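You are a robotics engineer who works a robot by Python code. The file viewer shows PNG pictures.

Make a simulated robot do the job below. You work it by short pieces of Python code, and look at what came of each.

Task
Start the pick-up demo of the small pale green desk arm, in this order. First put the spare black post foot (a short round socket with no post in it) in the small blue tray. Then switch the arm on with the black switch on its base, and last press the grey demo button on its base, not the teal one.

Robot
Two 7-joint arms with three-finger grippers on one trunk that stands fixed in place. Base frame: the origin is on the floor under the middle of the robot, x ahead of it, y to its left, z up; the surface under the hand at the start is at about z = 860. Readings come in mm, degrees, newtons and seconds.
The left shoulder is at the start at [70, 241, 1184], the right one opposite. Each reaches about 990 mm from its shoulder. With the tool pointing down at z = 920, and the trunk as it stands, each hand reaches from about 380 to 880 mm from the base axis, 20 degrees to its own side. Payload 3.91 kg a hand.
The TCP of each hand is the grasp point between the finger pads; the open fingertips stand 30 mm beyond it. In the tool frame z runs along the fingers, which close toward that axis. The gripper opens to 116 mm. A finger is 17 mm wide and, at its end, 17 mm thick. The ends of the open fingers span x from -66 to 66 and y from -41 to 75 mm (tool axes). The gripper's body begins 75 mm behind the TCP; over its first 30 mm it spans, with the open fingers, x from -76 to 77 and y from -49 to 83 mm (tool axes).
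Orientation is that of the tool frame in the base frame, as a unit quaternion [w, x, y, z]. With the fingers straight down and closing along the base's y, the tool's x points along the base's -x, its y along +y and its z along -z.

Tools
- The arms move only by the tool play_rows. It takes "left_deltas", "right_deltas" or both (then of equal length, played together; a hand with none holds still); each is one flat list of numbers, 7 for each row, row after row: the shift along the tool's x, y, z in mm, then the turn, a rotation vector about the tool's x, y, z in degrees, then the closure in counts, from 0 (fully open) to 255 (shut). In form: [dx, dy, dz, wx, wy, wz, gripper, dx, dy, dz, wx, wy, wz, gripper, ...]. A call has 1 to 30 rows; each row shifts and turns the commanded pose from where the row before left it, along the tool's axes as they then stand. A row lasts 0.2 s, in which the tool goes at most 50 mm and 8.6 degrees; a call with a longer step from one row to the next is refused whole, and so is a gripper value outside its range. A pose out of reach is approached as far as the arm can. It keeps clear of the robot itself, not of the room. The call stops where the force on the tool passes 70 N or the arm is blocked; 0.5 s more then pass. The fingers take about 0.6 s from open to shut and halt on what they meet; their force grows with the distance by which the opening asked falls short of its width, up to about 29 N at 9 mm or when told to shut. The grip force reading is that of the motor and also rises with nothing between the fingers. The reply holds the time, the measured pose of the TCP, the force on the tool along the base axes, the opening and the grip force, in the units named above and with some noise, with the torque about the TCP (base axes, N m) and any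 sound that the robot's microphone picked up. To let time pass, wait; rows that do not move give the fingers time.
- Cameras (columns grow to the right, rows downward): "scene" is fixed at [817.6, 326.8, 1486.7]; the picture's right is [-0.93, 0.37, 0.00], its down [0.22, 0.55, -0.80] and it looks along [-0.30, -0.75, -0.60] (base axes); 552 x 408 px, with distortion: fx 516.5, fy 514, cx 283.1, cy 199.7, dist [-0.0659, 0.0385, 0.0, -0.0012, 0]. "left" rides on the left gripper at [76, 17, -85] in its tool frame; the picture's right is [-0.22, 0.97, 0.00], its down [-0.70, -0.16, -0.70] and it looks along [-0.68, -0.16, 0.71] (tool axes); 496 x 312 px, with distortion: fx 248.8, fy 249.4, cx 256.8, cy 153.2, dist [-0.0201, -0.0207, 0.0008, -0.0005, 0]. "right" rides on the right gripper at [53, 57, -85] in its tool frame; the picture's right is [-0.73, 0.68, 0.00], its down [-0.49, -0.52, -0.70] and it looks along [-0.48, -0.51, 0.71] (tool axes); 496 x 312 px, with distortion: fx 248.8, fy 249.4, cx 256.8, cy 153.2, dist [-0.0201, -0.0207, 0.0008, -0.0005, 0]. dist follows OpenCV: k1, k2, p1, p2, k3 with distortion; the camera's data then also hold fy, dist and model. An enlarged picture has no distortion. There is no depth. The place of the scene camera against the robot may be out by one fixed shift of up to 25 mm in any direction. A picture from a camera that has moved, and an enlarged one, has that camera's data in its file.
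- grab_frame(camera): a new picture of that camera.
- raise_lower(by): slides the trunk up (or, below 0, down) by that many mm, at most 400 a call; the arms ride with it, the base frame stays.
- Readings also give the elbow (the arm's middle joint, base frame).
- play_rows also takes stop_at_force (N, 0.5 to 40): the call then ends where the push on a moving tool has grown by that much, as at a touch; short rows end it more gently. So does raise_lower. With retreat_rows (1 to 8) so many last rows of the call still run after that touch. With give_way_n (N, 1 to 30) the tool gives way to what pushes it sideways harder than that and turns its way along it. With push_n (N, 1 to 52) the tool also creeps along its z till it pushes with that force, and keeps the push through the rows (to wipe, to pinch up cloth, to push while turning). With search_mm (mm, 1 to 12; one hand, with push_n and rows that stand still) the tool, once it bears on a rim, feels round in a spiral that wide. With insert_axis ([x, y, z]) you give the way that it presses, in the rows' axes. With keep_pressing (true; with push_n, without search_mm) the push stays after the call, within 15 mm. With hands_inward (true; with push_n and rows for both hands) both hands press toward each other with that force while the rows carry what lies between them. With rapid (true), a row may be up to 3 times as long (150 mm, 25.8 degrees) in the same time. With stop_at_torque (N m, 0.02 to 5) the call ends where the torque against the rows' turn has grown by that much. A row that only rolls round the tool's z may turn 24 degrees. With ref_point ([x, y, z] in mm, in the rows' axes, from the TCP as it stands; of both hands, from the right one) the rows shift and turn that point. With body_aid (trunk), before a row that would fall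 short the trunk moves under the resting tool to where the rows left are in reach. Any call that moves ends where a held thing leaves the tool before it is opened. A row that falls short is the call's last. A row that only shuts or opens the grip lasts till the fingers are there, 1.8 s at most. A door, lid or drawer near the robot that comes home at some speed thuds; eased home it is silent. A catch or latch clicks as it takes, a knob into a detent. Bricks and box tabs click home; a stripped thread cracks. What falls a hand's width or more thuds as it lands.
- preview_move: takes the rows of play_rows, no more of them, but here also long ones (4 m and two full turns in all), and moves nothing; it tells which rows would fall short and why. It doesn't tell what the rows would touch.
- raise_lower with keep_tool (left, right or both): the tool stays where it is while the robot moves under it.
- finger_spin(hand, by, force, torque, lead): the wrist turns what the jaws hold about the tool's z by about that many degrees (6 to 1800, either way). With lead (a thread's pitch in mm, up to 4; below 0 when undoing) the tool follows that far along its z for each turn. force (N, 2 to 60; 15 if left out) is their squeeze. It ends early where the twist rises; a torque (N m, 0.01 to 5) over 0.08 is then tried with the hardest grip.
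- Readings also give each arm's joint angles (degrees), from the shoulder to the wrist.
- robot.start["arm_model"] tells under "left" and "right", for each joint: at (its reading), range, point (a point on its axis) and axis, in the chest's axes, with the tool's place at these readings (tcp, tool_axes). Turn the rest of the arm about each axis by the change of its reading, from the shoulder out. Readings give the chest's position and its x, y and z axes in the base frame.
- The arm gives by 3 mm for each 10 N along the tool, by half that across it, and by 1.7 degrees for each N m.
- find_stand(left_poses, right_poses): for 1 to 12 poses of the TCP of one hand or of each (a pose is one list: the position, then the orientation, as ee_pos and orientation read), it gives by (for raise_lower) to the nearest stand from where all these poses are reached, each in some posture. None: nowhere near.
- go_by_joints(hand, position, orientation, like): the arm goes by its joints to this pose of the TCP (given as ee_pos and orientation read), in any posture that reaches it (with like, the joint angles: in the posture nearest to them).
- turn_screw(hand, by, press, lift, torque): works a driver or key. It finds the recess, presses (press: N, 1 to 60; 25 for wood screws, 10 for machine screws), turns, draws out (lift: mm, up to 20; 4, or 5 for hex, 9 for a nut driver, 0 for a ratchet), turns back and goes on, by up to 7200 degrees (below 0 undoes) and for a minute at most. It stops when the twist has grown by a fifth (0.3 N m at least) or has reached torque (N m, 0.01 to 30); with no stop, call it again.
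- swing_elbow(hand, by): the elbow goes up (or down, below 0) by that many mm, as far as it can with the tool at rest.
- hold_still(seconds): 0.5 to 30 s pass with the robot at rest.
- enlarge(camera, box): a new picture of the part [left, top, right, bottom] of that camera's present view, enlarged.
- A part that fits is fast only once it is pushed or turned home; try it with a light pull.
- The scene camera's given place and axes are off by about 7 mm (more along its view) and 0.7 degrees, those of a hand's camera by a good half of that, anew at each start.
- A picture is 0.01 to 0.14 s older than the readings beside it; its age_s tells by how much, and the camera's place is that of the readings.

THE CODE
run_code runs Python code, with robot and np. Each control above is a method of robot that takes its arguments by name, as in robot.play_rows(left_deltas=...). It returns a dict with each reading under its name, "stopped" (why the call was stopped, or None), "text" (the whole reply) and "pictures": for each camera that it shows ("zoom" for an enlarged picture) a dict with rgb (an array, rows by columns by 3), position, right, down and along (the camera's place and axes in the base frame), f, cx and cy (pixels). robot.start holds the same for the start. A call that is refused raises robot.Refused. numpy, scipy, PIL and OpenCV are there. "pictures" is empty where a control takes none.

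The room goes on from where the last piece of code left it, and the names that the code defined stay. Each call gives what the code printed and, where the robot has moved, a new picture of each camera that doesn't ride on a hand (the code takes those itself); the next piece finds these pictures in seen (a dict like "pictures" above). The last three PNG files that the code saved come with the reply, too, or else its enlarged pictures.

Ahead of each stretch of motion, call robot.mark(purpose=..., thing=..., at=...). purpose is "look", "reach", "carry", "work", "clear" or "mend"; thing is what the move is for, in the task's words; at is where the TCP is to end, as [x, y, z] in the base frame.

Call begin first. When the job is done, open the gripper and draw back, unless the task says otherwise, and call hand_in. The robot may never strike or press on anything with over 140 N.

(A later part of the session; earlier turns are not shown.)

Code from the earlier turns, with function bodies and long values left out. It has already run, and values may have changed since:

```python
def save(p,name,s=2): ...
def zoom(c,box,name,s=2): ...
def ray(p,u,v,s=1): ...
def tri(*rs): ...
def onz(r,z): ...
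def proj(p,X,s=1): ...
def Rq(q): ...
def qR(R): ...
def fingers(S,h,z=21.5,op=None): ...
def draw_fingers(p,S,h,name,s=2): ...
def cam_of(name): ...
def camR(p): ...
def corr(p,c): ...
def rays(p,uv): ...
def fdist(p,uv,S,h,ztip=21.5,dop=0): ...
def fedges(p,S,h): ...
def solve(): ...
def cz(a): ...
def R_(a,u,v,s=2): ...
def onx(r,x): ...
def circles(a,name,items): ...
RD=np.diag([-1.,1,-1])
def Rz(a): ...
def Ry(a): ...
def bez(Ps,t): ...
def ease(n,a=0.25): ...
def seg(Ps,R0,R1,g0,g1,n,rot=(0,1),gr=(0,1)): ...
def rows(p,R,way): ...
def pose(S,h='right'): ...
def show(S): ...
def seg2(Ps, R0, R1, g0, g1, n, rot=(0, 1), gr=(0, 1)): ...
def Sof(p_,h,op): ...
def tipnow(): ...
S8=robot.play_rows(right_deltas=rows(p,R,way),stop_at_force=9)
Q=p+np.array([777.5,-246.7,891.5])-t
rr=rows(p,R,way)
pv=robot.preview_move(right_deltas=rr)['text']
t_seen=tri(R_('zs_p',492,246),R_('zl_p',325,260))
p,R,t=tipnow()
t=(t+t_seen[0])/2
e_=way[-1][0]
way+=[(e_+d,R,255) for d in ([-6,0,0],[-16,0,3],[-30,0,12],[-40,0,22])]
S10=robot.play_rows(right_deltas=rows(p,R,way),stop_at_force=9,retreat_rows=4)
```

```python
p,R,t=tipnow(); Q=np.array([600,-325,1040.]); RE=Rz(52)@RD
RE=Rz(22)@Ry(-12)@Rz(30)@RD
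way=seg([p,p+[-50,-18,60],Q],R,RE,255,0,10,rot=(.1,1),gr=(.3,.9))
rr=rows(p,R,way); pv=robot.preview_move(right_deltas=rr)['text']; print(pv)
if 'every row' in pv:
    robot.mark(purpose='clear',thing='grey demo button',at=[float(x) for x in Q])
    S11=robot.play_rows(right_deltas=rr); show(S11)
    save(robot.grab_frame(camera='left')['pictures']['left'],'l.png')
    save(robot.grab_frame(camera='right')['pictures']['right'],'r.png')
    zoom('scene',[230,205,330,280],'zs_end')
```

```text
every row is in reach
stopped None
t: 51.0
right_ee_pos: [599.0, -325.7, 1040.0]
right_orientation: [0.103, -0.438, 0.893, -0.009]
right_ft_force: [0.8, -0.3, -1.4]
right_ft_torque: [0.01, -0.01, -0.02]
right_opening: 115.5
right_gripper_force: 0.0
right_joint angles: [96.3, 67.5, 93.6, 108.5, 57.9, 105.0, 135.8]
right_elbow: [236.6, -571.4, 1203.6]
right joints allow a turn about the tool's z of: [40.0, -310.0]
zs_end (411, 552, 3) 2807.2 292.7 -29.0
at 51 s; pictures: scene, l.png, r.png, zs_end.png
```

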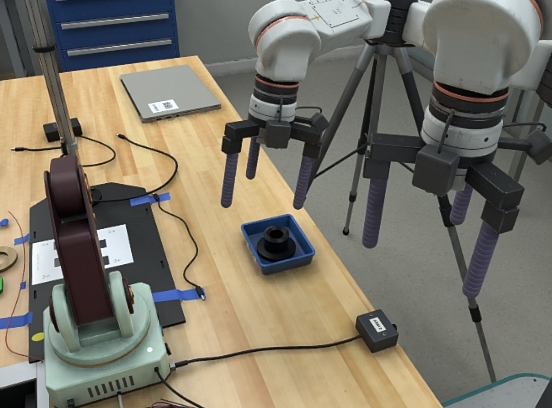

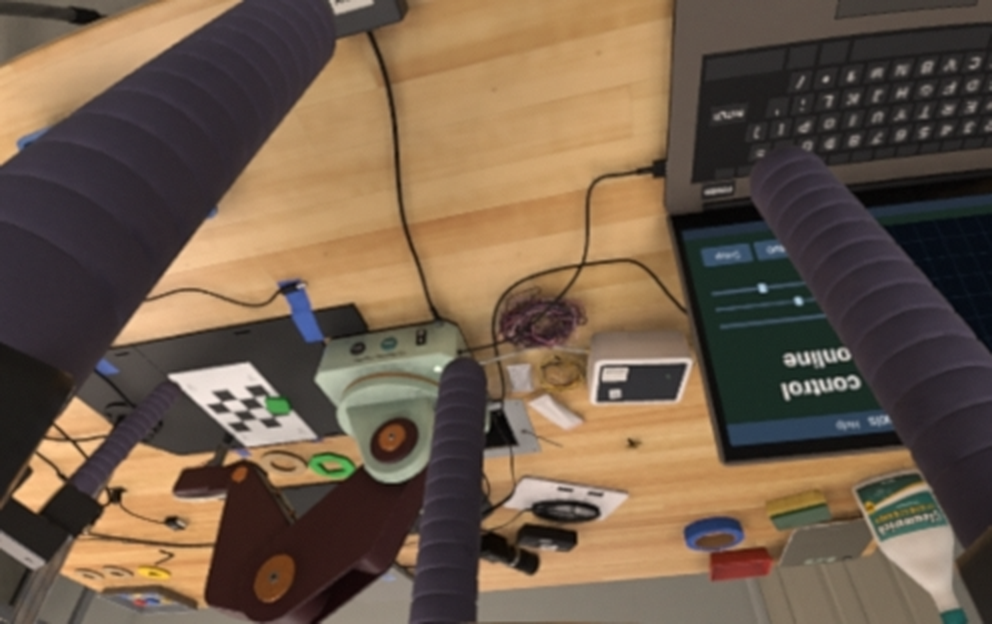

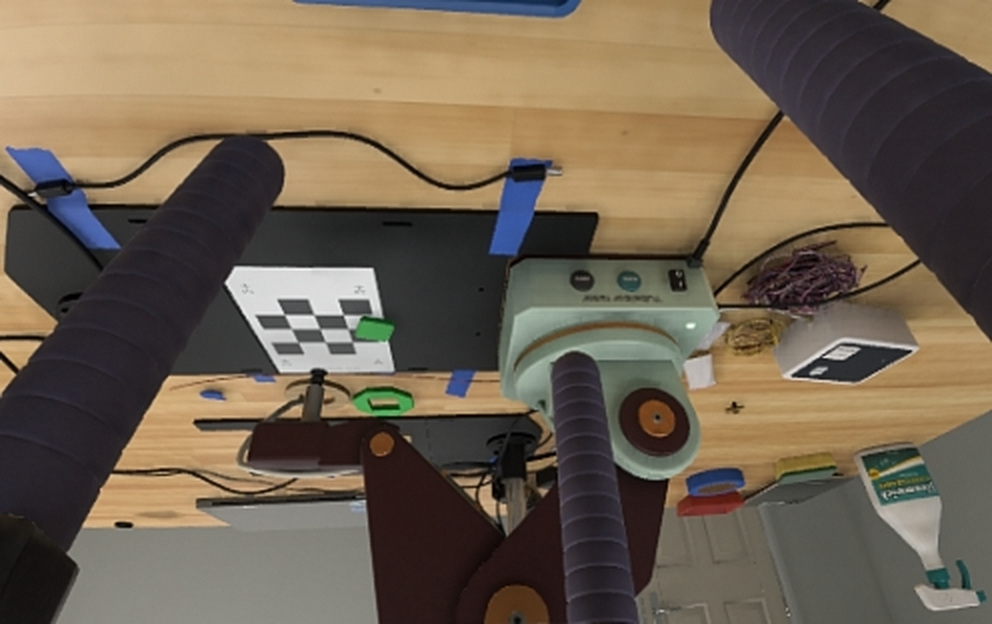

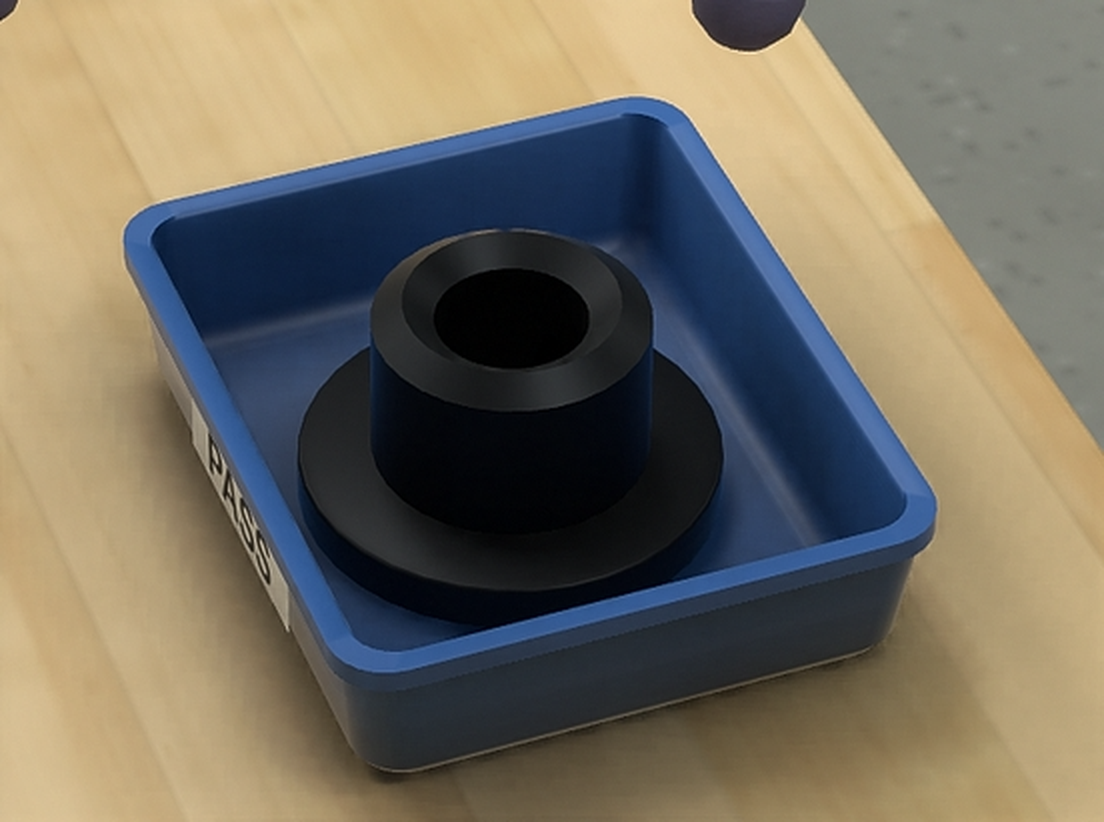

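```python
S12=robot.hold_still(seconds=3); show(S12)
zoom('left',[330,85,496,240],'zl_scr'); zoom('right',[105,115,375,312],'zr_arm'); zoom('scene',[0,150,220,408],'zs_arm')
```

```text
stopped None
t: 54.0
right_ee_pos: [599.0, -325.8, 1040.0]
right_orientation: [0.103, -0.438, 0.893, -0.009]
right_ft_force: [0.0, 0.2, 0.7]
right_mean force: [0.1, 0.02, 0.01]
right_ft_torque: [-0.02, -0.02, -0.01]
right_opening: 115.5
right_gripper_force: 0.1
right_joint angles: [96.3, 67.5, 93.5, 108.4, 57.9, 105.0, 135.8]
right_elbow: [241.0, -572.0, 1207.5]
zl_scr (312, 496, 3) 476.0 -55.8 137.3
zr_arm (312, 496, 3) 384.6 275.2 59.6
zs_arm (411, 552, 3) 801.7 450.8 78.7
at 54 s; pictures: scene, zl_scr.png, zr_arm.png, zs_arm.png
```

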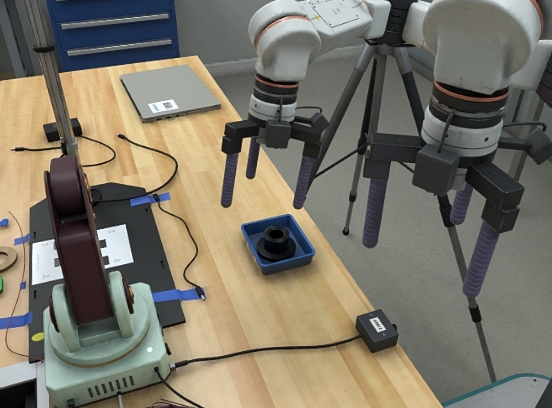

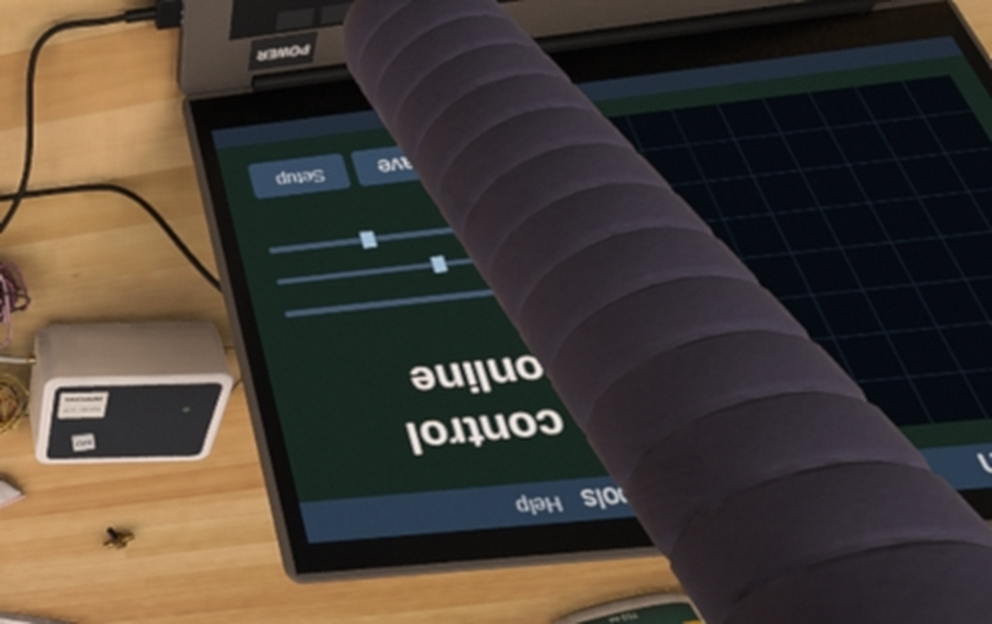

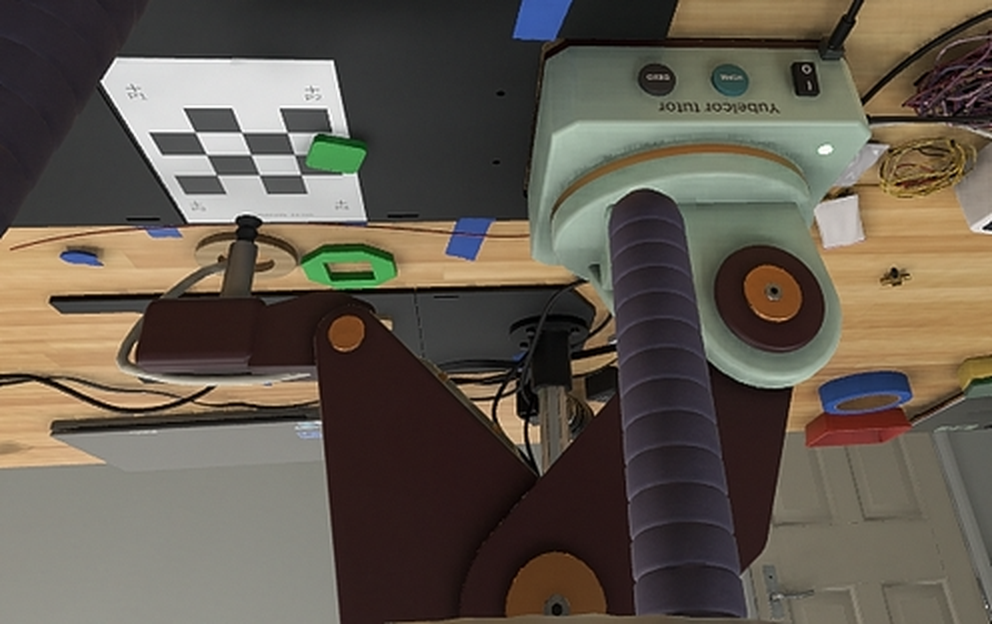

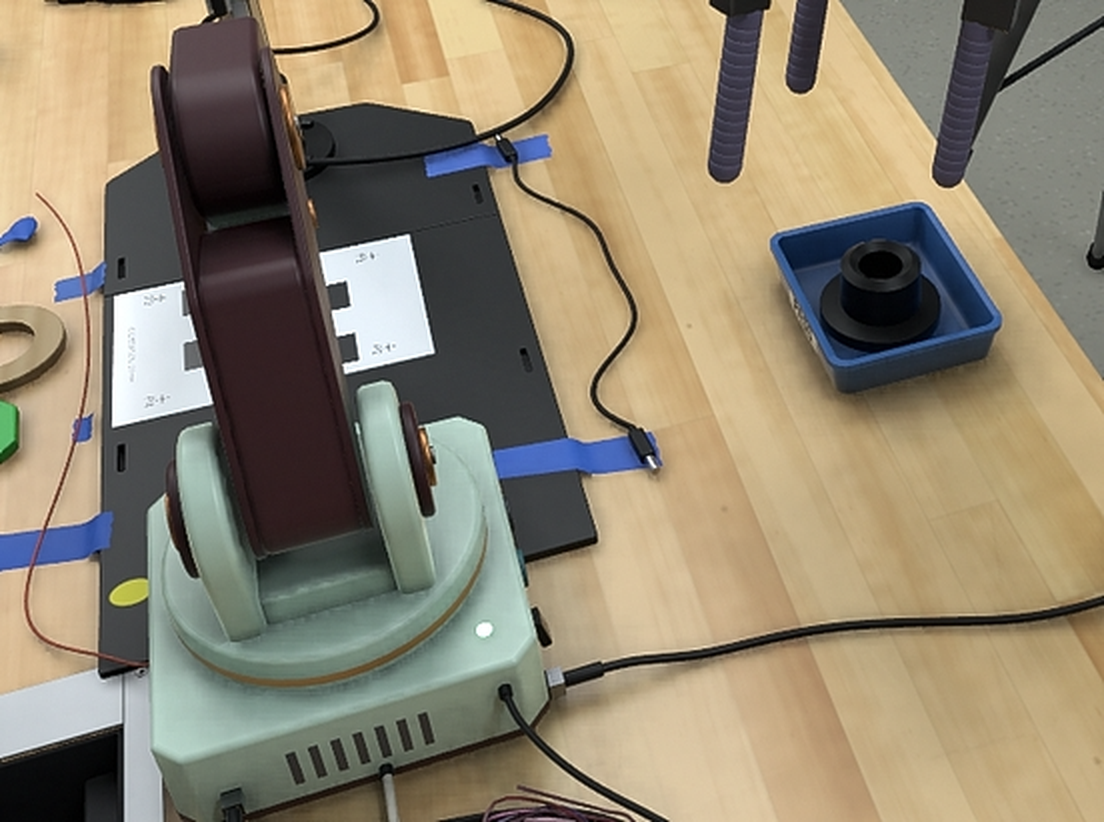

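Request:
hand_in()

```text
Handed in.
```

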